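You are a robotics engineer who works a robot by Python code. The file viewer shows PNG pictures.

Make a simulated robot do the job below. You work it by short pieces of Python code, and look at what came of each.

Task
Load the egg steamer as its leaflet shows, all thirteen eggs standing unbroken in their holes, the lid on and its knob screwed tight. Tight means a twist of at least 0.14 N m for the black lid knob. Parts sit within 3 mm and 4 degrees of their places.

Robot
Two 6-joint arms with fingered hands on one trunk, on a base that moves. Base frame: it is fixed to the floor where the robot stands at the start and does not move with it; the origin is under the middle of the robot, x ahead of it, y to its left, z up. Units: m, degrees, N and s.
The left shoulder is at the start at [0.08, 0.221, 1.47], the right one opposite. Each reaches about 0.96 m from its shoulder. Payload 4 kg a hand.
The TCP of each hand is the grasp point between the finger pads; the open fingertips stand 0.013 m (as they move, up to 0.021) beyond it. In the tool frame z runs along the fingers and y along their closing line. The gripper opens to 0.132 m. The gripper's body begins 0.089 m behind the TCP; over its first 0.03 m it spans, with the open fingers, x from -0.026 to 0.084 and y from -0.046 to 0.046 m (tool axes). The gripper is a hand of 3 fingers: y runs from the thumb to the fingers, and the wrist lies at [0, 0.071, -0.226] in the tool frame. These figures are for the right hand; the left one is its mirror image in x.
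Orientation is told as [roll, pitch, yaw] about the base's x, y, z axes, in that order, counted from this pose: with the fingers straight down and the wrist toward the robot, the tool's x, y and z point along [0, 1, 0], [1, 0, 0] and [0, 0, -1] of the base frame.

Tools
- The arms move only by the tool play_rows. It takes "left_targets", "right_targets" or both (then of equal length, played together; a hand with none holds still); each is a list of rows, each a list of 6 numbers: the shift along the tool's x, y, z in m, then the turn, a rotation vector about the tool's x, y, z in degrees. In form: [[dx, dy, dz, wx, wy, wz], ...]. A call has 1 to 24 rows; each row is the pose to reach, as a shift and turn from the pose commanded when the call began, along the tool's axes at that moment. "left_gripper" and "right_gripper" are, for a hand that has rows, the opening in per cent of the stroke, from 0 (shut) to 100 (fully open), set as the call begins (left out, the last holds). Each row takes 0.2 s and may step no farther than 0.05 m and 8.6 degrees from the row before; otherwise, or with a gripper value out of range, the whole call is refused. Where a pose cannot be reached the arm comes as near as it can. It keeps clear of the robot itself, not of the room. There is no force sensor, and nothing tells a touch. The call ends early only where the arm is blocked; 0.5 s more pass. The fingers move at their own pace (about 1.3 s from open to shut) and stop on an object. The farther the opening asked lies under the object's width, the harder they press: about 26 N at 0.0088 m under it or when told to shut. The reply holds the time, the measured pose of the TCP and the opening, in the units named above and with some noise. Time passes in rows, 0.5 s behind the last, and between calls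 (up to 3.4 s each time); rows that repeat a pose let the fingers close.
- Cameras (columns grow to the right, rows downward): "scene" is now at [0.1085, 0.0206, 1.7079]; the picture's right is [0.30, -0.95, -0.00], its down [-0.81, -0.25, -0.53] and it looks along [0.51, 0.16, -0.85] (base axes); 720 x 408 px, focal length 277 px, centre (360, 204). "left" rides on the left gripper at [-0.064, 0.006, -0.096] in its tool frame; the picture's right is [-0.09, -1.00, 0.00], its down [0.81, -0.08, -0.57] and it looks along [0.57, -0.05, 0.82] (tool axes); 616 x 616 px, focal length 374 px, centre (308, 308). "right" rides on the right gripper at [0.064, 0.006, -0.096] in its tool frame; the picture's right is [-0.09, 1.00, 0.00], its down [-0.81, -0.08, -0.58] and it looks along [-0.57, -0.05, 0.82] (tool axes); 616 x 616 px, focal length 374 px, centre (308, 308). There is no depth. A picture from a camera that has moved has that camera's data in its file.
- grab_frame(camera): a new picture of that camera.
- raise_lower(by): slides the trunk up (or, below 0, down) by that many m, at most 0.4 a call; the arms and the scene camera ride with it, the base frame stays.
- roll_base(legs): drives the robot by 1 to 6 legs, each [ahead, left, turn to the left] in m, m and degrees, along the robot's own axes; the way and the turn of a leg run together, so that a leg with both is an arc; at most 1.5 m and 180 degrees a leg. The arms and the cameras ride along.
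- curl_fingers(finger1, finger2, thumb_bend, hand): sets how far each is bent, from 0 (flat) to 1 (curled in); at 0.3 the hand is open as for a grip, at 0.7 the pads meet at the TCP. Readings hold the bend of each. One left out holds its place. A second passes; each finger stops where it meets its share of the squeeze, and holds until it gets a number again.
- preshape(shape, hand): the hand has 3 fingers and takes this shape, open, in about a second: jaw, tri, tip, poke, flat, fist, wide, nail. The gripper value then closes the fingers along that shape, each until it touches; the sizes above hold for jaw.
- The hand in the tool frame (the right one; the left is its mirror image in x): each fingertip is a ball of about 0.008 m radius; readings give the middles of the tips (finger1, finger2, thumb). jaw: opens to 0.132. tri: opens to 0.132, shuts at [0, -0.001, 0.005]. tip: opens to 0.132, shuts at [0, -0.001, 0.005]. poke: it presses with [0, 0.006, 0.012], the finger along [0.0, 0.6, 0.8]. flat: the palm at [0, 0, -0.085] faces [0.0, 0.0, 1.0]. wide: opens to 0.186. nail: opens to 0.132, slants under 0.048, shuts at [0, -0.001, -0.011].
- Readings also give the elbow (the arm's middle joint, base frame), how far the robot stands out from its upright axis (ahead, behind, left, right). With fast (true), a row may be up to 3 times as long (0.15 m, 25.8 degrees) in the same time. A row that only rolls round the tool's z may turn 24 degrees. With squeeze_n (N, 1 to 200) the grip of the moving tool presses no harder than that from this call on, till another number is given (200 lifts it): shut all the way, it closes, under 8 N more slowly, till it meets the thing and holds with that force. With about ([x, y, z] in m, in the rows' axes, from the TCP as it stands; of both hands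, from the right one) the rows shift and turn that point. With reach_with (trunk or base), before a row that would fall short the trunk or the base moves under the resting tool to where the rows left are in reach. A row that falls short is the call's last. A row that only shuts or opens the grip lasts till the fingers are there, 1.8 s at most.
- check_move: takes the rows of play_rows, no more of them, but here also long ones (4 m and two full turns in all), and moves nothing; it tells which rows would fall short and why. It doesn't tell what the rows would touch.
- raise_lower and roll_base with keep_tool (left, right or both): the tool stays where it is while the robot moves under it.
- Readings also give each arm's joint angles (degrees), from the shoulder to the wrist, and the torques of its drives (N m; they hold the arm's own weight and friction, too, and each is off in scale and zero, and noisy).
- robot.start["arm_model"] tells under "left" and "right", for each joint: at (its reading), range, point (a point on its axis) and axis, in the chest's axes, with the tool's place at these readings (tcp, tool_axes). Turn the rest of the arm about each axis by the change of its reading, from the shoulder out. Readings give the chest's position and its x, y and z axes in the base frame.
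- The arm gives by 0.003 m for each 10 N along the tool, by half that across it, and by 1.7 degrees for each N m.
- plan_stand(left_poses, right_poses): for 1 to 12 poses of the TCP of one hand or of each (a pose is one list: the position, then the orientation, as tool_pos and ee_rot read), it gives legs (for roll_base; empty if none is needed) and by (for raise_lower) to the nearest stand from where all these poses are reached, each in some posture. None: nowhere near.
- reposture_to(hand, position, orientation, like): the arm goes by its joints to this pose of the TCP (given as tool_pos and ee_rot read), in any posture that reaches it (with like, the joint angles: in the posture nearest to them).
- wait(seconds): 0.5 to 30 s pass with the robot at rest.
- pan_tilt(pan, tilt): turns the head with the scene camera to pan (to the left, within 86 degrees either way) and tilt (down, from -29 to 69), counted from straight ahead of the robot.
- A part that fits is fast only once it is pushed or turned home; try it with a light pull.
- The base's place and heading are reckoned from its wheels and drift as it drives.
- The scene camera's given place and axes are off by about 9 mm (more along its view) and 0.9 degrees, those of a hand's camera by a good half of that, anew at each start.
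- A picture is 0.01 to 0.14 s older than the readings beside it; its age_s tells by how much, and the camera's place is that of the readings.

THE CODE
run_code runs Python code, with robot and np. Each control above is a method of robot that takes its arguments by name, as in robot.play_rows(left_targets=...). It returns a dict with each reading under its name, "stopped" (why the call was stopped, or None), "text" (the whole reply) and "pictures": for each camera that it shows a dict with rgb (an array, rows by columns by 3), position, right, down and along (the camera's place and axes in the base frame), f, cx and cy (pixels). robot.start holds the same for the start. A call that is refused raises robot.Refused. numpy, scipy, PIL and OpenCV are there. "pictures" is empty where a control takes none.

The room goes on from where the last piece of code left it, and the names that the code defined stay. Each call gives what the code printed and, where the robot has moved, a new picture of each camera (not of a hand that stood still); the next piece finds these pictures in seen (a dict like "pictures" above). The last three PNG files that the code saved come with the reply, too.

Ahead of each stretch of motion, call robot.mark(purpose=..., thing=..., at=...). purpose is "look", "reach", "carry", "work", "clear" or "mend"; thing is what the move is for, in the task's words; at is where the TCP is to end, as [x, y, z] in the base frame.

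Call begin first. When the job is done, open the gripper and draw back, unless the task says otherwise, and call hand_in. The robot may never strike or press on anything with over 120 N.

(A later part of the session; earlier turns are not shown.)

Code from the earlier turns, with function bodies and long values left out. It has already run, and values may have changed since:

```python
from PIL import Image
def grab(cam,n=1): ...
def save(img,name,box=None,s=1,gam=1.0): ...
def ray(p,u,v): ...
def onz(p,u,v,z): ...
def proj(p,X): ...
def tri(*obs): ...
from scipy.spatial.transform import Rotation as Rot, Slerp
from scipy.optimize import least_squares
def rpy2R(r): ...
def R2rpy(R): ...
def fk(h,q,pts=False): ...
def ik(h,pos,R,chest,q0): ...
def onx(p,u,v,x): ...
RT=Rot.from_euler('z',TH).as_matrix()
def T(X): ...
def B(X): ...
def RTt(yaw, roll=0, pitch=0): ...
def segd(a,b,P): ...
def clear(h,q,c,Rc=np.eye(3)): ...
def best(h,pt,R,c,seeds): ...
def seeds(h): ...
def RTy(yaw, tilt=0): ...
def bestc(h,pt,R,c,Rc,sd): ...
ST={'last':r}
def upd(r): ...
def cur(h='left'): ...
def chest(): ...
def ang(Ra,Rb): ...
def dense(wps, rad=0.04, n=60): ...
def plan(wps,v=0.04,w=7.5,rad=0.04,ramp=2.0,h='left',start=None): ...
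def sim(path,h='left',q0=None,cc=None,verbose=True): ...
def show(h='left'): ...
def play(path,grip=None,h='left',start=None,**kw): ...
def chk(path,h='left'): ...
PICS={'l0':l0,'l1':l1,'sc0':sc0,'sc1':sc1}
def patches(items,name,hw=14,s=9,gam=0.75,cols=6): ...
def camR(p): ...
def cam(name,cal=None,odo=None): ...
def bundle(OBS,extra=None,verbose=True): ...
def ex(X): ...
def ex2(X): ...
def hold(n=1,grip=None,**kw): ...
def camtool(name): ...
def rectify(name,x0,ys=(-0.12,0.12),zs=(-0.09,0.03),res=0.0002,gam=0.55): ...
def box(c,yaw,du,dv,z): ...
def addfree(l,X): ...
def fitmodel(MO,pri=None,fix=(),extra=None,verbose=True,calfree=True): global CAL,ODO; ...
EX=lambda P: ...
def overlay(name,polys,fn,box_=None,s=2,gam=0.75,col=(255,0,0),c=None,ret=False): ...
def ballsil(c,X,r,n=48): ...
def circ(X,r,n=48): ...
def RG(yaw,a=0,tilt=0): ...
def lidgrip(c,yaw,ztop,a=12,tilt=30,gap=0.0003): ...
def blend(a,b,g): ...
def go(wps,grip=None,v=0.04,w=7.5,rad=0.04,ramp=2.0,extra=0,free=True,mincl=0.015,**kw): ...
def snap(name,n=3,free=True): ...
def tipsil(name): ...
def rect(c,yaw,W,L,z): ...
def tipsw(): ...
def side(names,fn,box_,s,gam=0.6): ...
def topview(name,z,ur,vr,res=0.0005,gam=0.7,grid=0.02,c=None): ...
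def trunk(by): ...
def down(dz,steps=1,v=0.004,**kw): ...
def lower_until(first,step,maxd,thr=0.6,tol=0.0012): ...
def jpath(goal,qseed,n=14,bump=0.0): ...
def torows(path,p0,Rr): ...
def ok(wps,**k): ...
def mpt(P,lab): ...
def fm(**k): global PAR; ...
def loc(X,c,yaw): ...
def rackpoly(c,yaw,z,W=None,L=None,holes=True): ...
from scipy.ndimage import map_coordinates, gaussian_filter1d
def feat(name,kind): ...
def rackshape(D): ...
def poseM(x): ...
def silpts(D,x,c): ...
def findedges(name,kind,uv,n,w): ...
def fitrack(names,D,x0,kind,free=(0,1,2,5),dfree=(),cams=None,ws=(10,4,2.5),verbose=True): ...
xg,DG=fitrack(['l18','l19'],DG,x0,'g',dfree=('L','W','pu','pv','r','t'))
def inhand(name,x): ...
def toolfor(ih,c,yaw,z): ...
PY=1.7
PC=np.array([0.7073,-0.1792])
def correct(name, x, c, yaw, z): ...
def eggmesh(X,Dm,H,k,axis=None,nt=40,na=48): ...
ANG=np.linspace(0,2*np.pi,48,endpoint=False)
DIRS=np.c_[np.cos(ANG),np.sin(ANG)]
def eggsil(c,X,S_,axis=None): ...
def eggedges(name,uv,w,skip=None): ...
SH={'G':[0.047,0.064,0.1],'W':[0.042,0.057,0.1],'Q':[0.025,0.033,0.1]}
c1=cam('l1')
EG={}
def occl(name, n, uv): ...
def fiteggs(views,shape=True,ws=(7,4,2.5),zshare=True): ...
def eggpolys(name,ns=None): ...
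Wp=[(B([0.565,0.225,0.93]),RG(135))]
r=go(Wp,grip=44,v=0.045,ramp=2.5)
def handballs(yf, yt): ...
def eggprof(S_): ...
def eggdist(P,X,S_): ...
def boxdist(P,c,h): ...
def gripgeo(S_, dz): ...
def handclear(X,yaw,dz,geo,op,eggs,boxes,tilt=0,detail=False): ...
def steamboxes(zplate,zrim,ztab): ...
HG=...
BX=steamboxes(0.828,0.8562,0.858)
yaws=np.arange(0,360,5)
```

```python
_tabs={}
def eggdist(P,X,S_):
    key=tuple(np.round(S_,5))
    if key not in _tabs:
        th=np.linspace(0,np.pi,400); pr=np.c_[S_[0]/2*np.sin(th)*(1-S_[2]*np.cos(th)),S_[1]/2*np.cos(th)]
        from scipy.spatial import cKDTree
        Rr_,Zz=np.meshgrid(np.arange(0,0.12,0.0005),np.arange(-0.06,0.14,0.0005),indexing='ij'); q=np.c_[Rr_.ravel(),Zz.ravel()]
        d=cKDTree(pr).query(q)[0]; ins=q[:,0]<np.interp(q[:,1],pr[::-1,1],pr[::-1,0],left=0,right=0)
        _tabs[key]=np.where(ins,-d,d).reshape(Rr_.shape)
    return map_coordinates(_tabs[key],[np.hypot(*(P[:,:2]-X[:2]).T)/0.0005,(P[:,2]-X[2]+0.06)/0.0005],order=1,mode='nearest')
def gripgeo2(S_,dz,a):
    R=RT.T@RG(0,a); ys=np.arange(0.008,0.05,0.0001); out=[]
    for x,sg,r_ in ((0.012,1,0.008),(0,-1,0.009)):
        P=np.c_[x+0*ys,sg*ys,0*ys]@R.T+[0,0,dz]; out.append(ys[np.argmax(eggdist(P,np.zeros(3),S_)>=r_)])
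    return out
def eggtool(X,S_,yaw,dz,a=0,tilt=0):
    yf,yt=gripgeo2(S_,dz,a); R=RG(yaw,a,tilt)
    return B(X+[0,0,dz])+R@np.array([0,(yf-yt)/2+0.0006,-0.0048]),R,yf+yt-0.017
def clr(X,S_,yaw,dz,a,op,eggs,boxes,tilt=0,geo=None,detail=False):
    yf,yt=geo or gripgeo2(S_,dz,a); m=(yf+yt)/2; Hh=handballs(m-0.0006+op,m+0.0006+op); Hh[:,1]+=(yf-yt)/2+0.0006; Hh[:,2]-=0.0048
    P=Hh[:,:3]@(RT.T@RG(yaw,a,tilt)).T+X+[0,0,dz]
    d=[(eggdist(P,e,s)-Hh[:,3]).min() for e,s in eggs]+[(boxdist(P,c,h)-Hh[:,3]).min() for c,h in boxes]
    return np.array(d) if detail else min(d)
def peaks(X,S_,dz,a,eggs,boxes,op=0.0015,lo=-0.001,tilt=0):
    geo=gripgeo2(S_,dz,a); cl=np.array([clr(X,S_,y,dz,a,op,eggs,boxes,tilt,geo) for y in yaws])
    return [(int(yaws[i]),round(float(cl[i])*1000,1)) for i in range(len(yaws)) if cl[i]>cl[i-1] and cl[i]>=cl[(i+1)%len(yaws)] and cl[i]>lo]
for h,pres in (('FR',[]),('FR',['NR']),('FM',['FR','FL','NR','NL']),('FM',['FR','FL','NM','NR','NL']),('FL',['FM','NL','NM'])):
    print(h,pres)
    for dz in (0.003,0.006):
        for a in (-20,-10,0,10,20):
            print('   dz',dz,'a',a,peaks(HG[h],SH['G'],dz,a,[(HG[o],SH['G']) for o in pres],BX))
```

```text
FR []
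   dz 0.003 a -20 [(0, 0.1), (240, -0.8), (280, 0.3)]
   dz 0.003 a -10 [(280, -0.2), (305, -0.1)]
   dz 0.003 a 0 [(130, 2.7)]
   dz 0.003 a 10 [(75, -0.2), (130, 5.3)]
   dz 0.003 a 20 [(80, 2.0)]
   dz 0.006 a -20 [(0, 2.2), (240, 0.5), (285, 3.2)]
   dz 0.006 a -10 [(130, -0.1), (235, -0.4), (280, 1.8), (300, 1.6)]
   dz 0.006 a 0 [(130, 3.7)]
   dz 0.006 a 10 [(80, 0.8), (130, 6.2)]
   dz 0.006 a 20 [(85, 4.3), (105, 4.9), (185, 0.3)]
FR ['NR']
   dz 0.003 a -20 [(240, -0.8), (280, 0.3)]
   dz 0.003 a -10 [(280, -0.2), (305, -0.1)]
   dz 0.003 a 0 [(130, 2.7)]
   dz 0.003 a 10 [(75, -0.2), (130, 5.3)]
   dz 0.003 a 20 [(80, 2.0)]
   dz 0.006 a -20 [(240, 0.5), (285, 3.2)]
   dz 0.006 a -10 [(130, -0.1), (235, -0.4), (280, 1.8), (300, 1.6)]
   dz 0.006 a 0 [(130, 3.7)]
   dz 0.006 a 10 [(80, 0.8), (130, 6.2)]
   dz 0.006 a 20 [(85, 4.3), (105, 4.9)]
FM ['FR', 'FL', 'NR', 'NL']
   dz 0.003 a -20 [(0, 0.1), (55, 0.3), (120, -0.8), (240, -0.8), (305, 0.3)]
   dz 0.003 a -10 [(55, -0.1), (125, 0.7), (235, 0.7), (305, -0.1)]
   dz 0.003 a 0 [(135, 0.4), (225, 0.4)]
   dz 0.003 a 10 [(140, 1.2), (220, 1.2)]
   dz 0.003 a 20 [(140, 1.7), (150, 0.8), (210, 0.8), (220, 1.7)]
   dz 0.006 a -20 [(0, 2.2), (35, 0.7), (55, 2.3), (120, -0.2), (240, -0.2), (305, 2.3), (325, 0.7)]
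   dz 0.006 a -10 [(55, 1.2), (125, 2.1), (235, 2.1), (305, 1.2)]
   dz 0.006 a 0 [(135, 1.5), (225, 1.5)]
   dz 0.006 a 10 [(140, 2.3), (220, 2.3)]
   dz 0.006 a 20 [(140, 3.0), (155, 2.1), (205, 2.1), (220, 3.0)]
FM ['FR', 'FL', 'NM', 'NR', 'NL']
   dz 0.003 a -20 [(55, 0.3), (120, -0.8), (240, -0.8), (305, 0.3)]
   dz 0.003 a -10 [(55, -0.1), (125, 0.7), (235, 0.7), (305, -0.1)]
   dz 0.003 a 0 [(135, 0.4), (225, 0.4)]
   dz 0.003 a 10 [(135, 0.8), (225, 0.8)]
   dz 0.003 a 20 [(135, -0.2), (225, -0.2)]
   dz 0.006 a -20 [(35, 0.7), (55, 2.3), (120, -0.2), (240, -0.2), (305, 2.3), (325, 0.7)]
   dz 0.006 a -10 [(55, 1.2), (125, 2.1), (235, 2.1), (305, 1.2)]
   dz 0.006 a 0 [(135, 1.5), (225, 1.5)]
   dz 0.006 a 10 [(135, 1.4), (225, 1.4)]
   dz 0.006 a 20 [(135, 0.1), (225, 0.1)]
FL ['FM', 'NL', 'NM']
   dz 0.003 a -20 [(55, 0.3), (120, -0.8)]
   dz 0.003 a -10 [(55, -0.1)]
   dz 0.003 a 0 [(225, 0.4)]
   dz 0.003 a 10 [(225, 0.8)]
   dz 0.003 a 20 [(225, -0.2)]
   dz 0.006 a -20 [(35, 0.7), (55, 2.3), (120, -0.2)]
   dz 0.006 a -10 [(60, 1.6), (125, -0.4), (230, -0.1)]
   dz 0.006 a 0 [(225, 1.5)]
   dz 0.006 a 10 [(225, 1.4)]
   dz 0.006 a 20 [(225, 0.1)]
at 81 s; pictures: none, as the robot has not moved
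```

```python
xr,_=fitrack(['l26'],DG,[*PC,0.828,0,0,PY-90],'g',free=(0,1,2,5),ws=(4,2.5))
RC=np.array([0.7077,-0.1795]); RY=1.85; RZ=0.8285
def holeX(n): return box(RC,RY,HG[n][0],HG[n][1],RZ+0.0183)
c,Rc=chest()
for dzc in (0,-0.04):
  for n,y in (('FR',130),('FR',125),('NR',50),('FM',120),('NM',60),('NL',-45),('FL',225)):
    for up in (0,0.07):
        tp,R,w=eggtool(holeX(n),SH['G'],y+RY,0.006)
        q,e=bestc('left',T(tp)+[0,0,up+0.005],R,c+[0,0,dzc],Rc,[[0,30,0,60,30,-80,100],[0,30,0,60,-30,-80,-80],[0,30,0,60,0,-60,160]])
        print(dzc,n,y,up,q.round(0),round(e,1),round(clear('left',q,c+[0,0,dzc-0.005],Rc),3))
left=dict(EG)
BB=[(np.array([0.62,0.135,0.8137]),np.array([0.1,0.135,0.01])),(np.array([0.846,0.134,0.85]),np.array([0.074,0.108,0.047]))]
for n in ('G6','G1','G5','G3','G4','G2'):
    X_=left.pop(n); oth=[(e,SH[k[0]]) for k,e in left.items() if np.linalg.norm(e-X_)<0.1]
    geo=gripgeo2(SH['G'],0.006,0); print(n,[(int(y),round(float(clr(X_,SH['G'],y,0.006,0,0.004,oth,BB,0,geo))*1000)) for y in range(45,301,15)])
```

```text
rack [  0.7082  -0.1795   0.8281   0.       0.     -88.0791] {} n 237 mad 0.43
0 FR 130 0 [-16.  34.   0.  46.  10. -41. 164.] 0.0 0.017
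0 FR 130 0.07 [-16.  32.   0.  62.   8. -55. 167.] 0.0 0.05
0 FR 125 0 [-15.  35.   0.  46.  15. -42. 156.] 0.0 0.021
0 FR 125 0.07 [-15.  32.   0.  62.  13. -56. 160.] 0.0 0.053
0 NR 50 0 [-14.  40.   0.  36.  41. -81.  79.] 0.0 0.036
0 NR 50 0.07 [-14.  36.   0.  55.  40. -92.  89.] 0.0 0.061
0 FM 120 0 [ -9.  27.   0.  59.  22. -51. 144.] 0.0 0.051
0 FM 120 0.07 [ -9.  26.   0.  72.  19. -62. 149.] 0.0 0.075
0 NM 60 0 [ -9.  28.   0.  57.  40. -84.  89.] 0.0 0.054
0 NM 60 0.07 [ -9.  26.   0.  71.  40. -94.  97.] 0.0 0.06
0 NL -45 0 [ -12.   41.    0.   34.   -7. -115.  -10.] 2.4 0.046
0 NL -45 0.07 [ -12.   61.    0.    2.   -6. -112.   -9.] 11.1 0.088
0 FL 225 0 [-14.  30.   0.  53. -40. -80. -91.] 0.0 0.02
0 FL 225 0.07 [-14.  28.   0.  68. -40. -90. -99.] 0.0 0.053
-0.04 FR 130 0 [-16.  32.   0.  56.   9. -50. 166.] 0.0 0.005
-0.04 FR 130 0.07 [-16.  32.   0.  69.   8. -61. 168.] 0.0 0.036
-0.04 FR 125 0 [-15.  33.   0.  56.  14. -50. 159.] 0.0 0.009
-0.04 FR 125 0.07 [-15.  32.   0.  68.  12. -62. 162.] 0.0 0.038
-0.04 NR 50 0 [-14.  37.   0.  49.  40. -88.  85.] 0.0 0.02
-0.04 NR 50 0.07 [-14.  36.   0.  62.  40. -98.  94.] 0.0 0.045
-0.04 FM 120 0 [ -9.  26.   0.  67.  20. -58. 147.] 0.0 0.048
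-0.04 FM 120 0.07 [ -9.  26.   0.  78.  18. -69. 152.] 0.0 0.067
-0.04 NM 60 0 [ -9.  27.   0.  66.  40. -90.  94.] 0.0 0.05
-0.04 NM 60 0.07 [ -9.  27.   0.  77.  41. -99. 101.] 0.0 0.06
-0.04 NL -45 0 [ -12.   52.    0.   17.   -6. -115.  -10.] 8.7 0.054
-0.04 NL -45 0.07 [ -12.   19.    0.   83.   -9. -115.  -16.] 31.0 0.039
-0.04 FL 225 0 [-14.  29.   0.  62. -40. -86. -96.] 0.0 0.013
-0.04 FL 225 0.07 [ -14.   29.    0.   74.  -40.  -95. -104.] 0.0 0.041
G6 [(45, 3), (60, 10), (75, 3), (90, 0), (105, 2), (120, 9), (135, 15), (150, 6), (165, -2), (180, -5), (195, -3), (210, 4), (225, 9), (240, 1), (255, -2), (270, 1), (285, -2), (300, 1)]
G1 [(45, 6), (60, 10), (75, 3), (90, 0), (105, 2), (120, 9), (135, 16), (150, 9), (165, 2), (180, -2), (195, 0), (210, 7), (225, 9), (240, 2), (255, -2), (270, 1), (285, -2), (300, 1)]
G5 [(45, 3), (60, 2), (75, -2), (90, 0), (105, -2), (120, 0), (135, 7), (150, 6), (165, -1), (180, -5), (195, -3), (210, 4), (225, 9), (240, 2), (255, -2), (270, 0), (285, -2), (300, 0)]
G3 [(45, 9), (60, 2), (75, -2), (90, -3), (105, -2), (120, 1), (135, 7), (150, 15), (165, 13), (180, 8), (195, 7), (210, 11), (225, 7), (240, -1), (255, -6), (270, -3), (285, -6), (300, -3)]
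G4 [(45, 12), (60, 16), (75, 16), (90, 16), (105, 16), (120, 15), (135, 7), (150, 0), (165, -4), (180, -1), (195, -4), (210, -1), (225, 6), (240, 14), (255, 16), (270, 16), (285, 16), (300, 16)]
G2 [(45, 9), (60, 2), (75, -2), (90, 1), (105, -2), (120, 1), (135, 7), (150, 0), (165, -4), (180, -1), (195, -4), (210, -1), (225, 6), (240, 3), (255, 1), (270, 0), (285, 1), (300, 3)]
at 81 s; pictures: none, as the robot has not moved
```

```python
def handmask(name,uv,tips=None,mar=4):
    tips=np.array(tips if tips is not None else PICS[name]['tips']); Hh=handballs((tips[0,1]+tips[1,1])/2,-tips[2,1]); ct=camtool(name)
    q=proj(ct,Hh[:,:3]); d=(Hh[:,:3]-ct['position'])@ct['along']; rr=373.7*Hh[:,3]/d*1.12+mar
    return (np.linalg.norm(uv[:,None]-q[None],axis=2)<rr[None]).any(1)
_snap0=snap
def snap(name,n=3,free=True):
    p=_snap0(name,n,free); p['tips']=ST['last']['left_fingertips']; return p
PICS['l27']['tips']=ST['last']['left_fingertips']
def fitegg(names,X0,S_,tilt=True,zs=0.002,ws=(7,4,2.5),others=(),show_=None,ax0=(0,0),shift=None):
    x=np.r_[X0,ax0].astype(float); C=[cam(n) for n in names]; shift=shift or [np.zeros(3)]*len(names)
    for w in ws:
        E=[]
        for n,c,sh in zip(names,C,shift):
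            uv,_=eggsil(c,x[:3]+sh,S_,x[3:]); h,g=eggedges(n,uv,w)
            if 'tips' in PICS[n]: g&=~handmask(n,uv)
            for o,so in others:
                if np.linalg.norm(o-c['position'])<np.linalg.norm(x[:3]-c['position']) and (o-c['position'])@c['along']>0.05: g&=~((uv@DIRS.T)<eggsil(c,o,so)[1]+3).all(1)
            E.append((h,g,uv))
        f=lambda y: np.r_[np.concatenate([(eggsil(c,y[:3]+sh,S_,y[3:])[1]-h)[g] for c,sh,(h,g,_) in zip(C,shift,E)]),(y[2]-X0[2])/zs*0.5,(y[3:]-ax0)/(8 if tilt else 0.01)*0.5]
        s=least_squares(f,x,x_scale=[.001]*3+[2,2],loss='cauchy',f_scale=max(w/4,0.6),max_nfev=12); x=s.x
    sd=0.4*np.sqrt(np.diag(np.linalg.inv(s.jac.T@s.jac)))
    print('  egg',x[:3].round(4),'tilt',x[3:].round(1),'sd',(sd[:3]*1000).round(1),sd[3:].round(1),'n',len(s.fun)-3,'mad',np.median(abs(s.fun)).round(2))
    if show_:
        c=C[0]; P=eggmesh(x[:3]+shift[0],*S_,x[3:]); k=(proj(c,P)@DIRS.T).argmax(0); u,v=proj(c,x[:3]+shift[0]).astype(int)
        overlay(names[0],[P[np.r_[k,k[0]]]]+[[p_] for p_ in P[k][E[0][1]]],show_,(u-150,v-130,u+150,v+130),3.5)
    return x
def intool(name,X):
    tp,tR=PICS[name]['tool']; return tR.T@(B(X)-tp)
x=fitegg(['l27'],EG['G6'],SH['G'],tilt=False,zs=0.0005); EG['G6'][:2]=(x[:2]+EG['G6'][:2])/2
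tp,R,wd=eggtool(EG['G6'],SH['G'],135,0.006); print(T(tp),wd)
r=go([(tp+[0,0,0.04],R),(tp,R)],v=0.025,rad=0.02,grip=(wd+0.009)/0.132*100)
p=snap('l28'); x=fitegg(['l28'],EG['G6'],SH['G'],show_='a.png'); print('in tool',intool('l28',x[:3]),'aim',R.T@(B(EG['G6'])-tp))
```

```text
egg [0.5584 0.2314 0.843 ] tilt [-0. -0.] sd [0.1 0.1 0.3] [0. 0.] n 47 mad 0.24
[0.5591 0.2303 0.8533] 0.04359999999999973
rows 6 err 0.0 leaflet clear 0.317 jump 3 qend [ 46. -13.   0. 107.  38. -80. 109.] min [ 45. -13.   0. 107.  37. -89. 109.] max [ 46. -12.   0. 118.  38. -80. 117.]
t 82.7 TCP(table) [0.5584 0.2304 0.8525] rpy(table) [  0.    0.1 135.1] w 0.0523 q [47.0, -13.6, 0.0, 107.0, 38.0, -79.9, 107.6] chest z 1.47
  meas-cmd mm [-0.7  0.1 -0.8] deg [-0.07 -0.07  0.1 ] tips [[-0.0122, 0.0343, 0.0054], [0.0119, 0.0343, 0.0047], [0.0003, -0.0351, 0.0039]] tq [-1.23, 4.54, -0.07, 6.62, 0.54, 0.17, -0.07]
  cam-tool mm [-0.4 -0.2  0.3]
  egg [0.5592 0.2311 0.8422] tilt [ 0.1 -1.4] sd [0.1 0.1 0.2] [0.6 0.5] n 45 mad 0.24
in tool [-0.001   0.0001  0.0106] aim [0.     0.0011 0.0108]
at 83 s; pictures: scene, left, a.png
```

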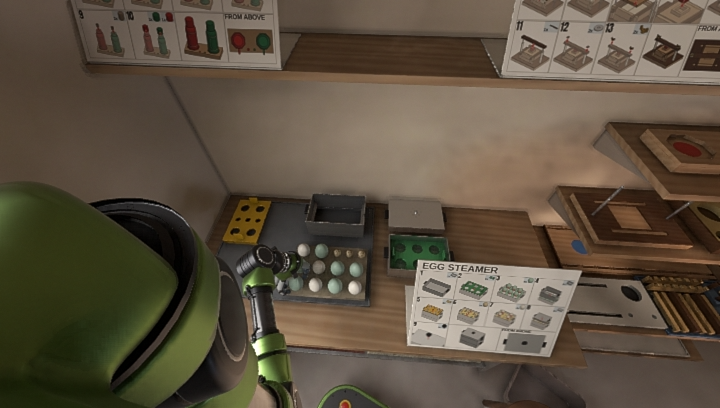

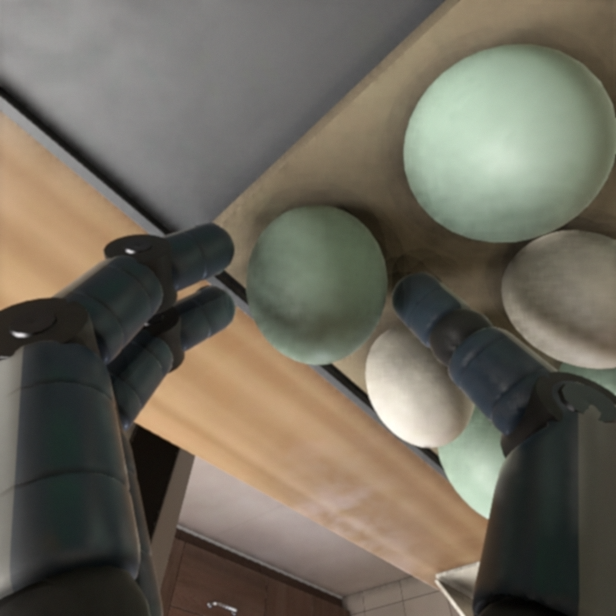

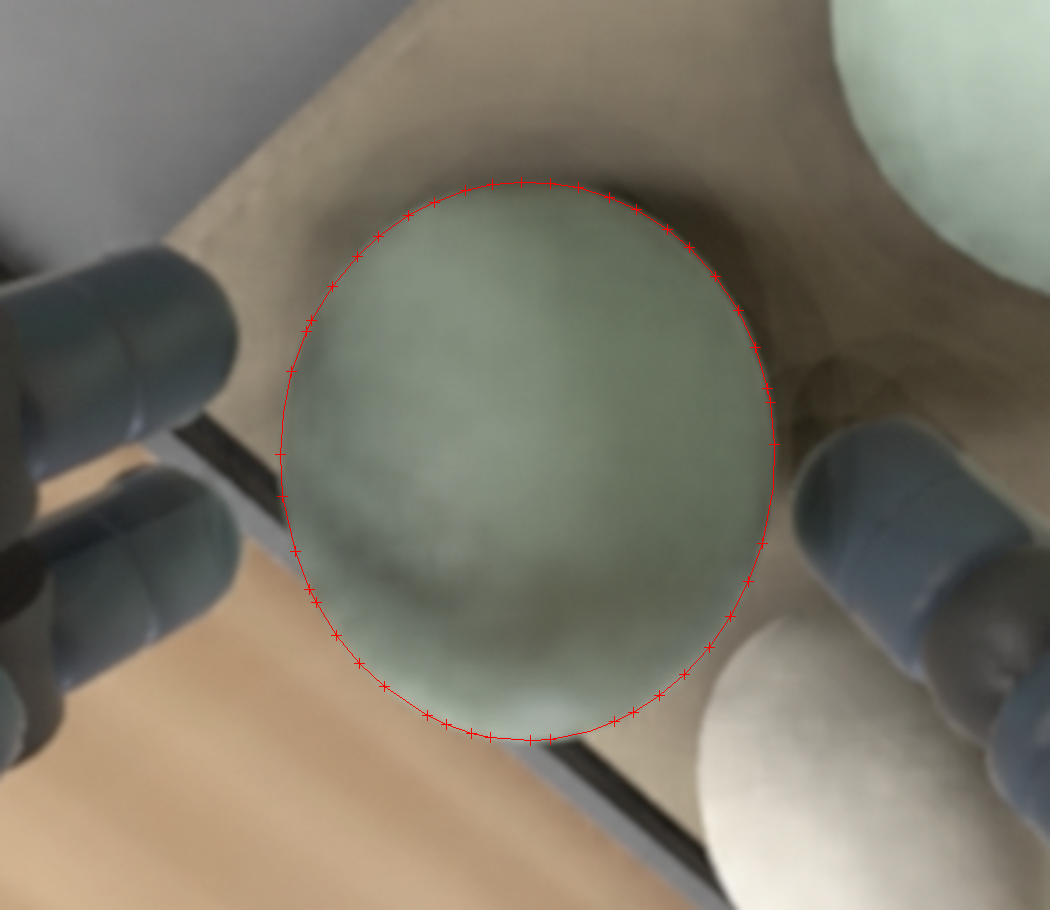

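```python
c=ST['cmd']; r=go([(c[0]+c[1]@np.array([-0.001,-0.0012,0]),c[1])],grip=0,extra=2,free=False,squeeze_n=5,ramp=1)
p=snap('l29',free=False); x=fitegg(['l29'],EG['G6'],SH['G'],show_='a.png'); print('in tool',intool('l29',x[:3]))
```

```text
rows 4 err 0.0 leaflet clear 0.324 jump 1 qend [ 46. -13.   0. 107.  37. -80. 109.] min [ 46. -13.   0. 107.  37. -80. 109.] max [ 46. -13.   0. 107.  38. -80. 109.]
t 84.6 TCP(table) [0.5598 0.2302 0.8532] rpy(table) [  0.    0.1 135.1] w 0.0399 q [46.7, -13.3, 0.0, 106.8, 38.0, -79.9, 107.9] chest z 1.47
  meas-cmd mm [-0.7  0.   0.1] deg [-0.05 -0.05  0.07] tips [[-0.0114, 0.0284, 0.0052], [0.0118, 0.0283, 0.0051], [0.0003, -0.0277, 0.0036]] tq [-0.92, 5.32, -0.36, 6.87, 0.62, 0.39, -0.14]
  cam-tool mm [-1.2  0.1 -0.4]
  egg [0.5581 0.2315 0.8419] tilt [-1.1 -2.5] sd [0.2 0.3 0.5] [0.9 0.8] n 33 mad 0.27
in tool [-0.0001  0.0017  0.0111]
at 85 s; pictures: scene, left, a.png
```

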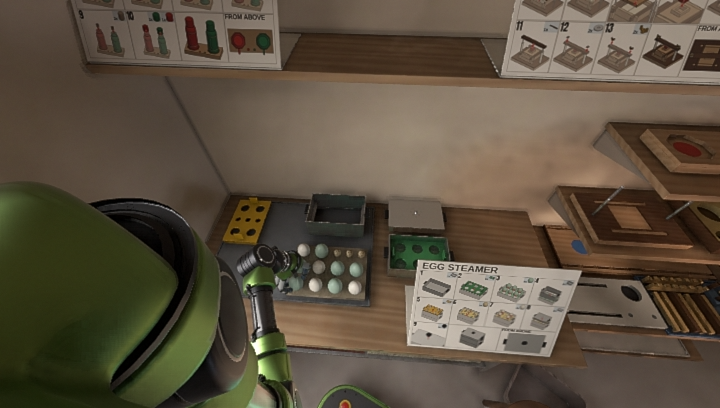

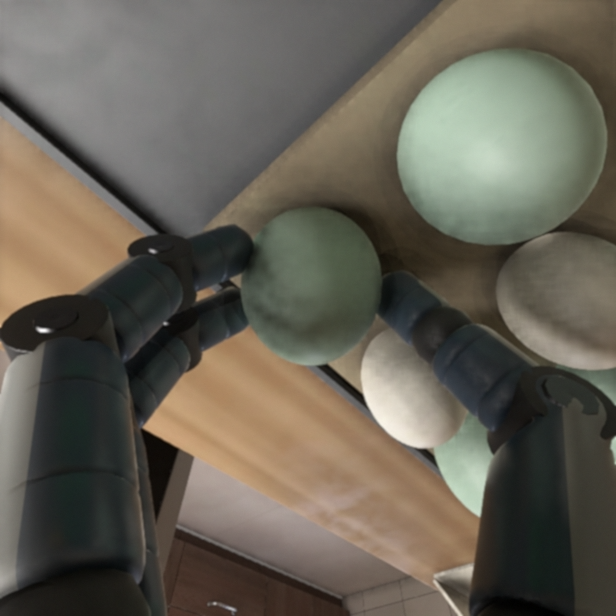

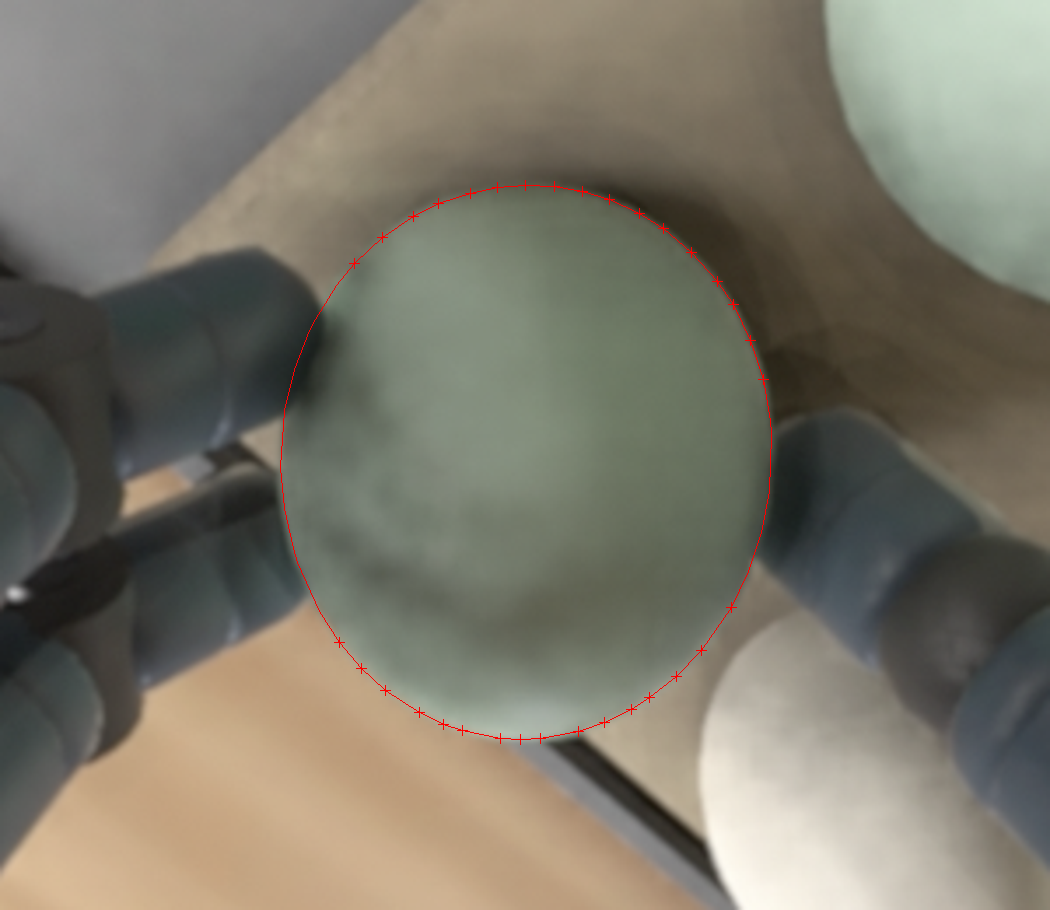

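```python
ANG=np.linspace(0,2*np.pi,96,endpoint=False); DIRS=np.c_[np.cos(ANG),np.sin(ANG)]
def eggmesh(X,Dm,H,k,axis=None,nt=60,na=72):
    th=np.linspace(0,np.pi,nt)[:,None]; a=np.linspace(0,2*np.pi,na,endpoint=False)[None,:]
    r_=Dm/2*np.sin(th)*(1-k*np.cos(th)); P=np.stack([r_*np.cos(a),r_*np.sin(a),H/2*np.cos(th)+0*a],-1).reshape(-1,3)
    if axis is not None: P=P@Rot.from_euler('xy',axis,degrees=True).as_matrix().T
    return P+X
def eggheld(name,x):
    tp,tR=PICS[name]['tool']; ax=Rot.from_euler('xy',x[3:],degrees=True).apply([0,0,1])
    return intool(name,x[:3]),tR.T@B(ax)
def eggfromtool(name,e):
    tp,tR=PICS[name]['tool']; return T(tp+tR@e)
for n in('l28','l29'):
    x=fitegg([n],EG['G6'],SH['G']); print(eggheld(n,x))
EH=eggheld('l29',x)
R=RG(127+RY); tp=B(holeX('FR'))-R@EH[0]
robot.mark(purpose='carry',thing='green egg',at=list(map(float,tp)))
c=ST['cmd']; up=lambda p_,z: np.r_[p_[:2],z]
Wp=[(up(c[0],0.945),c[1]),(up(tp,0.945),R),(tp+[0,0,0.035],R)]
assert ok(Wp,v=0.04,rad=0.045)
r=go(Wp,v=0.04,rad=0.045,ramp=2.5)
p=snap('l30'); x=fitegg(['l30'],eggfromtool('l30',EH[0]),SH['G'],show_='b.png'); print(eggheld('l30',x))
xr,_=fitrack(['l30'],DG,[*RC,RZ,0,0,RY-90],'g',free=(0,1,2,5),ws=(6,4,2.5))
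overlay('l30',rackpoly(xr[:2],xr[5],xr[2]),'a.png')
```

```text
egg [0.5591 0.231  0.8421] tilt [ 0.2 -1.7] sd [0.1 0.1 0.2] [0.4 0.3] n 90 mad 0.21
(array([-0.001 ,  0.0001,  0.0107]), array([ 0.0233,  0.0172, -0.9996]))
  egg [0.5579 0.2312 0.8413] tilt [-0.3 -3.5] sd [0.1 0.2 0.3] [0.5 0.6] n 69 mad 0.25
(array([0.0003, 0.0016, 0.0117]), array([ 0.0394,  0.0459, -0.9982]))
rows 19 err 0.0 leaflet clear 0.035 jump 10 qend [-15.  33.   0.  55.  12. -49. 161.] min [-15. -13.   0.  55.  11. -89. 110.] max [ 46.  33.   0. 121.  37. -49. 163.]
t 89.1 TCP(table) [ 0.7428 -0.2416  0.893 ] rpy(table) [  0.1  -0.2 128.9] w 0.0392 q [-15.0, 31.7, 0.0, 56.4, 12.0, -49.5, 161.3] chest z 1.4686
  meas-cmd mm [-0.3  0.3 -0.5] deg [0.09 0.2  0.05] tips [[-0.0122, 0.0274, 0.0043], [0.0115, 0.0272, 0.005], [0.0003, -0.0277, 0.0036]] tq [-0.46, 18.38, -0.3, 7.4, 0.21, 0.5, -0.08]
  cam-tool mm [-0.2 -0.9 -0. ]
  egg [ 0.7429 -0.24    0.8826] tilt [-0.9 -0.3] sd [0.1 0.1 0.3] [0.5 0.6] n 62 mad 0.22
(array([-0.0013,  0.0014,  0.0105]), array([-0.0042,  0.0186, -0.9998]))
rack [  0.7078  -0.1785   0.8285   0.       0.     -88.1935] {} n 82 mad 0.29
at 89 s; pictures: scene, left, b.png, a.png
```

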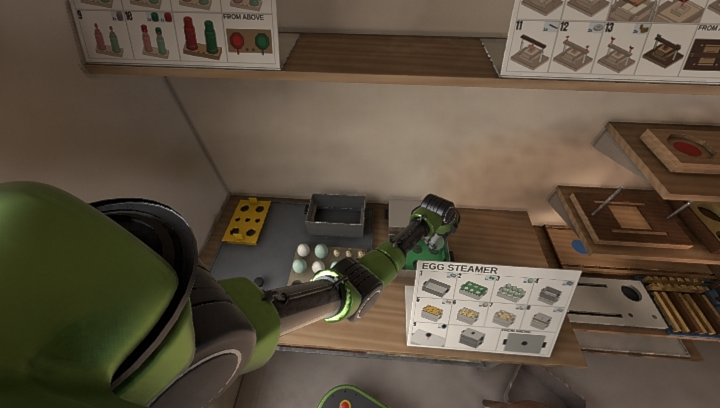

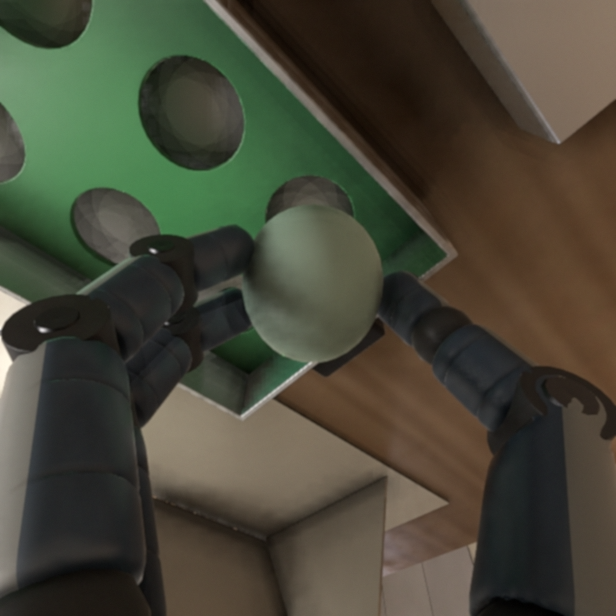

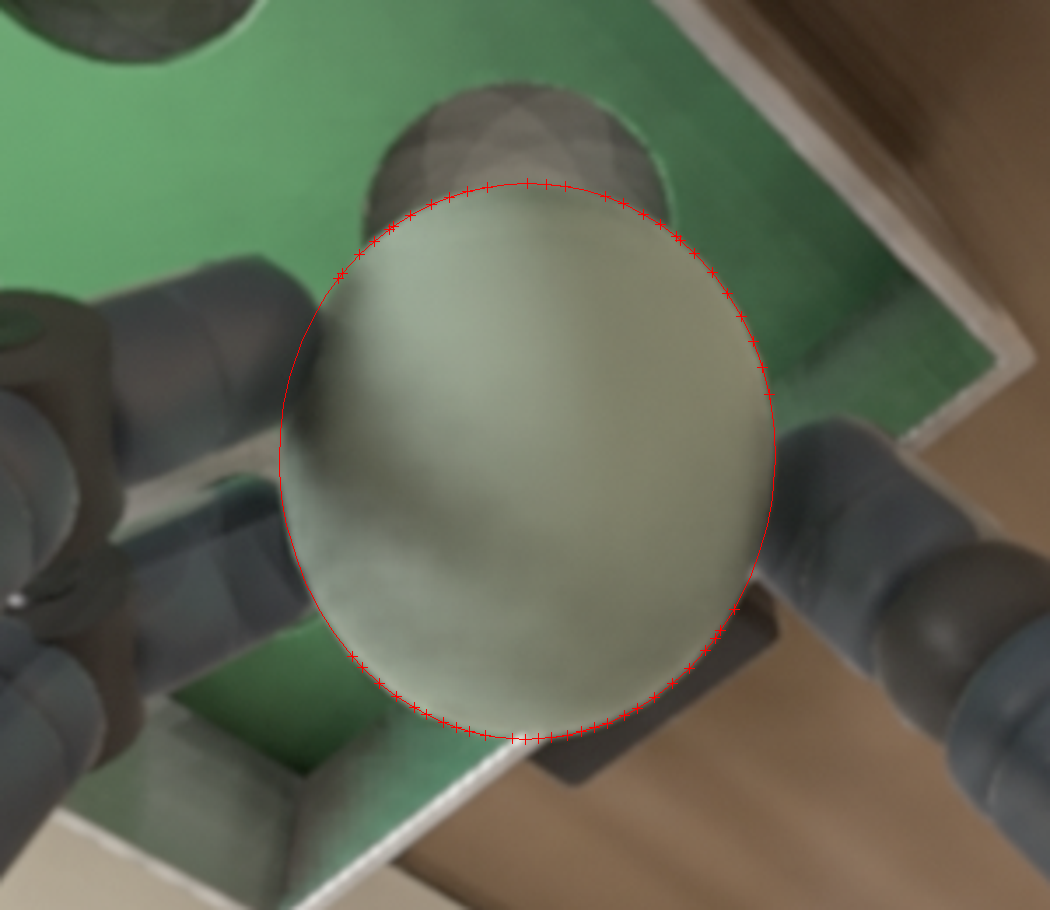

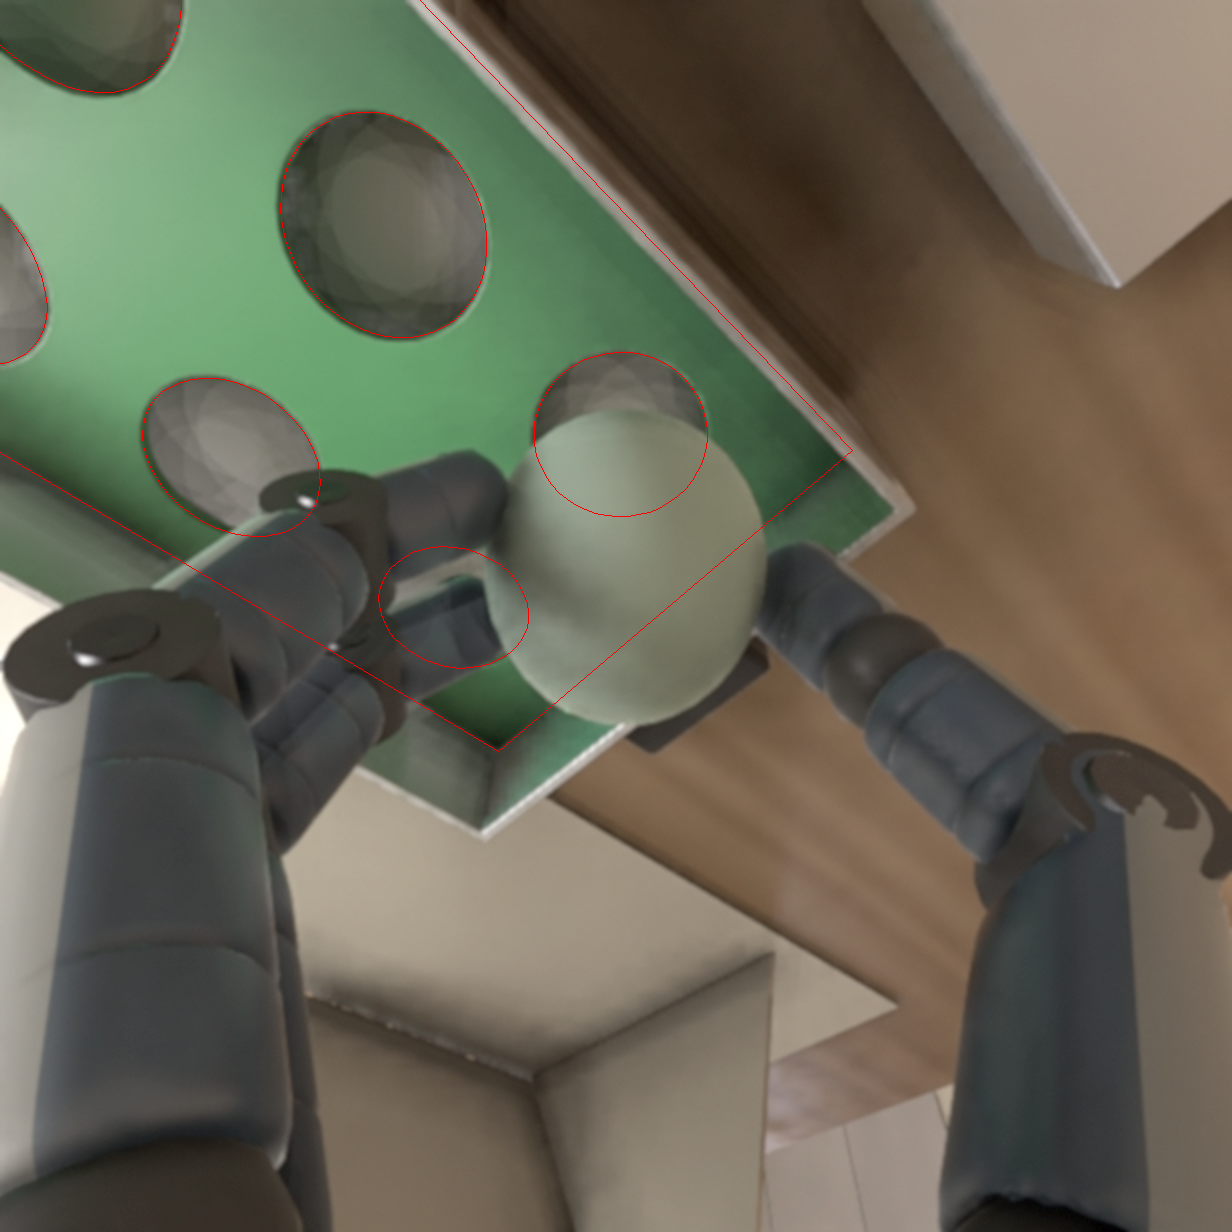

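```python
def fitheld(name,e0,S_,a=0,show_=None,ws=(7,4,2.5),sig=(6,0.7),psig=(0.0015,0.004,0.0015)):
    # egg in the tool frame; tilt about tool x (well seen) and tool y (held by the two fingers)
    ct=camtool(name); up_=Rot.from_euler('x',-a,degrees=True).as_matrix()@np.diag([1,-1,-1]); M0=eggmesh(np.zeros(3),*S_)@up_.T
    def sil(y):
        P=M0@Rot.from_rotvec(np.radians([y[3],y[4],0])).as_matrix().T+y[:3]; uv=proj(ct,P); d=uv@DIRS.T; k=d.argmax(0); return uv[k],d.max(0),P[k]
    x=np.r_[e0,0,0].astype(float)
    for w in ws:
        uv,_,_=sil(x); h,g=eggedges(name,uv,w); g&=~handmask(name,uv)
        s=least_squares(lambda y: np.r_[(sil(y)[1]-h)[g]/1.3,(y[:3]-e0)/psig*0.5,y[3:]/sig*0.5],x,x_scale=[.001]*3+[2,2],loss='cauchy',f_scale=max(w/4,0.6),max_nfev=12); x=s.x
    print('  egg in tool mm',(x[:3]*1000).round(1),'tilt',x[3:].round(1),'n',int(g.sum()),'mad',np.median(abs(s.fun)).round(2))
    if show_:
        uv,_,P=sil(x); u,v=uv.mean(0).astype(int); overlay(name,[np.r_[P,P[:1]]]+[[p_] for p_ in P[g]],show_,(u-150,v-130,u+150,v+130),3,c=ct)
    return x
e0=np.array([0,0.0015,0.0108])
for n in('l28','l29','l30'): xe=fitheld(n,e0,SH['G'])
def seat(name,xe,Xs,rel,v=0.012):
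    d=Xs-eggfromtool(name,xe[:3]); print('  to seat mm',(d*1000).round(1)); c=ST['cmd']
    r=go([(c[0]+B([d[0],d[1],-0.008]),c[1]),(c[0]+B(d),c[1])],v=v,rad=0.006,free=False)
    w0=r['left_width']
    r=go([ST['cmd']],grip=rel/0.132*100,free=False,ramp=1); return r
Xs=box(xr[:2],xr[5]+90,HG['FR'][0],HG['FR'][1],xr[2]+0.0183)
r=seat('l30',xe,Xs,0.0465)
p=snap('l31'); xe2=fitheld('l31',xe[:3],SH['G'],show_='a.png'); print(eggfromtool('l31',xe2[:3]),Xs)
```

```text
egg in tool mm [-1.   0.1 10.6] tilt [ 1.3 -0.8] n 91 mad 0.19
  egg in tool mm [-0.   1.6 11.2] tilt [ 2.5 -1.1] n 67 mad 0.18
  egg in tool mm [-1.2  1.4 10.6] tilt [ 1.1 -0.1] n 65 mad 0.17
  to seat mm [ -0.9   0.3 -35.7]
rows 5 err 0.0 leaflet clear 0.018 jump 3 qend [-15.  34.   0.  47.  13. -43. 159.] min [-15.  32.   0.  47.  12. -49. 159.] max [-15.  34.   0.  56.  13. -43. 161.]
t 90.6 TCP(table) [ 0.7417 -0.2428  0.8586] rpy(table) [  0.1  -0.1 129. ] w 0.0393 q [-15.1, 33.3, 0.0, 47.6, 13.5, -42.5, 159.2] chest z 1.4699
  meas-cmd mm [-0.4 -1.2  0.9] deg [-0.01  0.09  0.14] tips [[-0.0122, 0.0274, 0.0043], [0.0115, 0.0272, 0.005], [0.0003, -0.0277, 0.0036]] tq [-0.71, 17.61, -0.26, 5.34, 0.27, 0.31, -0.02]
rows 2 err 0.0 leaflet clear 0.018 jump 1 qend [-15.  34.   0.  47.  14. -42. 159.] min [-15.  34.   0.  47.  14. -42. 159.] max [-15.  34.   0.  47.  14. -42. 159.]
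t 92.4 TCP(table) [ 0.7415 -0.2425  0.8582] rpy(table) [  0.1  -0.1 128.9] w 0.0455 q [-15.1, 33.2, 0.0, 47.9, 13.5, -42.6, 159.2] chest z 1.4698
  meas-cmd mm [-0.7 -0.9  0.5] deg [-0.01  0.09  0.04] tips [[-0.0125, 0.0316, 0.005], [0.0114, 0.0314, 0.0053], [0.0001, -0.0314, 0.0049]] tq [-0.43, 18.15, -0.41, 6.78, 0.12, 0.34, -0.03]
  cam-tool mm [-0.5  0.8 -0.5]
  egg in tool mm [-1.2  1.   9.7] tilt [1.3 0.2] n 72 mad 0.18
[ 0.7419 -0.2404  0.8482] [ 0.7419 -0.2398  0.8468]
at 92 s; pictures: scene, left, a.png
```

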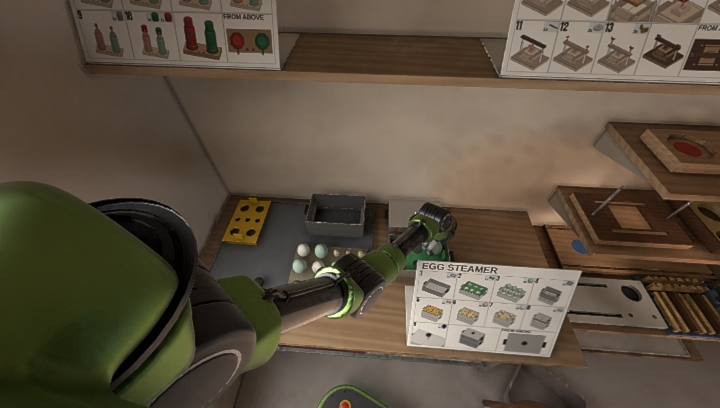

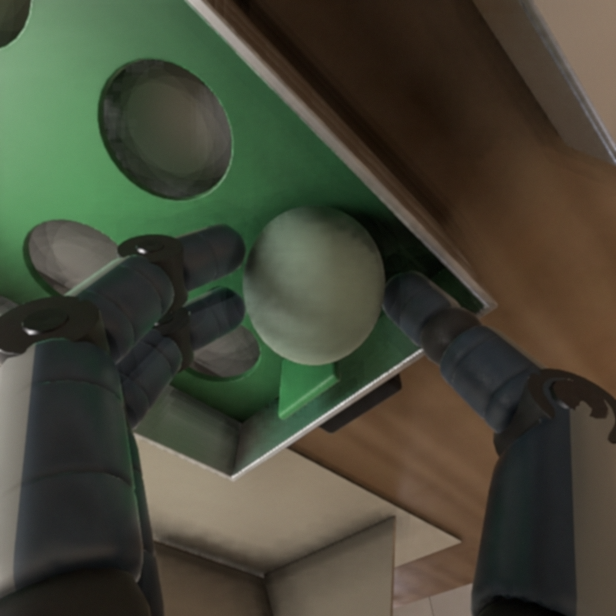

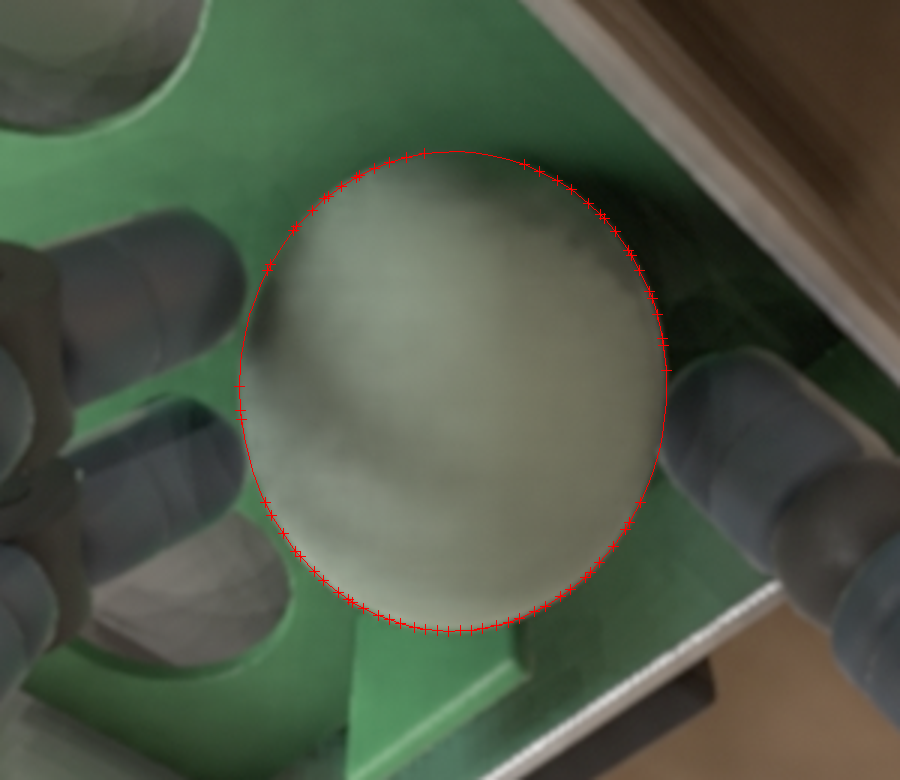

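```python
NS=[31]
def sn(**k):
    NS[0]+=1; n='l%d'%NS[0]; snap(n,**k); return n
NAME={'G':'green egg','W':'white egg','Q':'quail egg'}
def pick(n,yaw,a=0,dz=0.006,F=5,zc=0.93,rise=0.03,marg=0.009,via=(),hov=0.055,fast=False):
    S_=SH[n[0]]; tp,R,wd=eggtool(EG[n],S_,yaw,dz,a); es=R.T@(B(EG[n])-tp)+[-0.0007,0.0005,0]; c=ST['cmd']
    robot.mark(purpose='reach',thing=NAME[n[0]],at=list(map(float,tp)))
    Wp=[(up(c[0],max(zc,c[0][2]+rise)),c[1])]+list(via)+[(up(tp,max(min(zc,0.94),tp[2]+hov+0.015)),R),(tp+[0,0,hov],R)]
    assert ok(Wp,v=0.045,rad=0.04)
    r=go(Wp,v=0.045,rad=0.04,ramp=2.5); assert not r.get('stopped')
    p=sn(); x=fitegg([p],EG[n],S_,tilt=False,zs=0.0005,ws=(5,3,2.5),others=[(EG[o],SH[o[0]]) for o in EG if o!=n])
    X_=EG[n].copy()
    if np.linalg.norm(x[:3]-X_)<0.004: X_[:2]=x[:2]
    else: raise RuntimeError('egg not where expected')
    d=B(X_-eggfromtool(p,es)); c=ST['cmd']
    r=go([(c[0]+[d[0],d[1],-0.02],R),(c[0]+d,R)],v=0.022,rad=0.01,grip=(wd+marg)/0.132*100); assert not r.get('stopped')
    p=sn(); x0=fitheld(p,es,S_,a); d=R@(x0[:3]-es); d[2]=0
    assert np.linalg.norm(d)<0.003
    c=ST['cmd']; r=go([(c[0]+d*0.9,c[1])],grip=0,extra=2,free=False,squeeze_n=F,ramp=1)
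    p=sn(free=False); x1=fitheld(p,es,S_,a); print('  width',r['left_width'],'expected',round(wd-0.0035,4))
    assert abs(r['left_width']-(wd-0.0035))<0.004
    HELD.update(n=n,S=S_,a=a,e=x1[:3],ref=x0[3:],wd=wd,X=EG.pop(n),es=es); return x1
HELD={}
def carry(Xs,yaw,tilt=0,zc=0.945,hov=0.035,via=(),show_='b.png'):
    R=RG(yaw,HELD['a'],tilt); tp=B(Xs)-R@HELD['e']; c=ST['cmd']
    robot.mark(purpose='carry',thing=NAME[HELD['n'][0]],at=list(map(float,tp)))
    Wp=[(up(c[0],zc if not via else 0.945),c[1])]+list(via)+[(up(tp,max(zc,tp[2]+hov+0.02)),R),(tp+[0,0,hov],R)]
    assert ok(Wp,v=0.04,rad=0.045)
    r=go(Wp,v=0.04,rad=0.045,ramp=2.5); assert not r.get('stopped')
    p=sn(); xe=fitheld(p,HELD['e'],HELD['S'],HELD['a'],show_=show_); print('  tilt since pick',(xe[3:]-HELD['ref']).round(1),'width',r['left_width'])
    HELD.update(p=p,xe=xe); return p,xe
PLACED={'FR':np.array([0.7419,-0.2404,0.848])}; EG.pop('G6')
SEATH=0.0195
def holeX(n): return box(RC,RY,HG[n][0],HG[n][1],RZ+SEATH)
c=ST['cmd']
pick('G1',120)
p,xe=carry(holeX('NR'),50+RY)
xr,_=fitrack([p],DG,[*RC,RZ,0,0,RY-90],'g',free=(0,1,2,5),ws=(6,4,2.5))
overlay(p,rackpoly(xr[:2],xr[5],xr[2]),'a.png')
```

```text
rows 16 err 0.0 leaflet clear 0.021 jump 11 qend [ 43.  -1.   0. 105.  40. -95. 105.] min [-15.  -1.   0.  49.  12. -96. 105.] max [ 43.  33.   0. 109.  40. -44. 162.]
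t 96.9 TCP(table) [0.6226 0.2305 0.909 ] rpy(table) [ -0.1  -0.3 120.1] w 0.0455 q [43.3, -1.6, 0.0, 104.8, 39.6, -94.6, 105.0] chest z 1.4702
  meas-cmd mm [ 0.5 -1.2  0.7] deg [0.31 0.06 0.1 ] tips [[-0.0125, 0.0316, 0.005], [0.0114, 0.0314, 0.0053], [0.0001, -0.0314, 0.0049]] tq [-0.91, 8.41, -0.26, 6.3, 0.54, 0.17, -0.07]
  cam-tool mm [-1.4 -0.2 -0.9]
  egg [0.6236 0.2337 0.8429] tilt [-0. -0.] sd [0.1 0.  0.1] [0. 0.] n 87 mad 0.04
rows 5 err 0.0 leaflet clear 0.33 jump 3 qend [ 43.  -1.   0.  96.  39. -88. 100.] min [ 43.  -1.   0.  96.  39. -94. 100.] max [ 43.  -1.   0. 104.  39. -88. 105.]
t 98.3 TCP(table) [0.6235 0.2327 0.853 ] rpy(table) [ -0.1  -0.2 120.1] w 0.0523 q [43.5, -1.4, 0.0, 95.4, 39.5, -87.6, 99.1] chest z 1.4702
  meas-cmd mm [-0.5  0.2 -0.3] deg [0.22 0.01 0.1 ] tips [[-0.0119, 0.0339, 0.0053], [0.0118, 0.0344, 0.006], [0.0001, -0.0351, 0.0039]] tq [-0.45, 7.56, -0.46, 6.31, 0.57, 0.1, -0.1]
  cam-tool mm [0.3 0.3 0.9]
  egg in tool mm [ 1.5  1.1 11.6] tilt [ 2.  -2.1] n 89 mad 0.18
rows 4 err 0.0 leaflet clear 0.335 jump 1 qend [ 43.  -1.   0.  96.  39. -88. 100.] min [ 43.  -1.   0.  96.  39. -88. 100.] max [ 43.  -1.   0.  96.  39. -88. 100.]
t 99.6 TCP(table) [0.6225 0.2311 0.8535] rpy(table) [ -0.1  -0.3 120.1] w 0.0395 q [43.4, -1.8, 0.0, 95.9, 39.5, -87.6, 99.2] chest z 1.4702
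  meas-cmd mm [ 0.1 -0.2  0.3] deg [0.25 0.06 0.07] tips [[-0.0123, 0.0286, 0.0054], [0.0119, 0.0267, 0.0053], [0.0003, -0.028, 0.0036]] tq [-0.87, 8.17, -0.47, 6.57, 0.56, 0.0, 0.01]
  cam-tool mm [-0.1 -0.9 -0.6]
  egg in tool mm [-0.8  1.9 11.3] tilt [ 3.8 -2.7] n 64 mad 0.15
  width 0.0395 expected 0.0401
rows 18 err 0.0 leaflet clear 0.046 jump 11 qend [-14.  37.   0.  48.  40. -88.  85.] min [-14.  -1.   0.  48.  39. -99.  85.] max [ 43.  37.   0. 110.  40. -88. 110.]
t 104.4 TCP(table) [ 0.6763 -0.2433  0.8947] rpy(table) [-0.   0.1 51.8] w 0.0392 q [-13.9, 35.7, 0.0, 49.9, 40.1, -87.9, 85.2] chest z 1.4698
  meas-cmd mm [0.6 0.6 0.4] deg [-0.08  0.06 -0.05] tips [[-0.0113, 0.0266, 0.0045], [0.0119, 0.0267, 0.0053], [0.0003, -0.028, 0.0036]] tq [-0.46, 18.91, -0.41, 6.74, 0.57, -0.15, 0.0]
  cam-tool mm [-1.3 -1.6 -0.8]
  egg in tool mm [-1.   1.8 11.7] tilt [3.6 0.5] n 62 mad 0.2
  tilt since pick [1.7 2.6] width 0.0392
rack [  0.7086  -0.1787   0.8283   0.       0.     -88.2869] {} n 44 mad 0.4
at 104 s; pictures: scene, left, b.png, a.png
```

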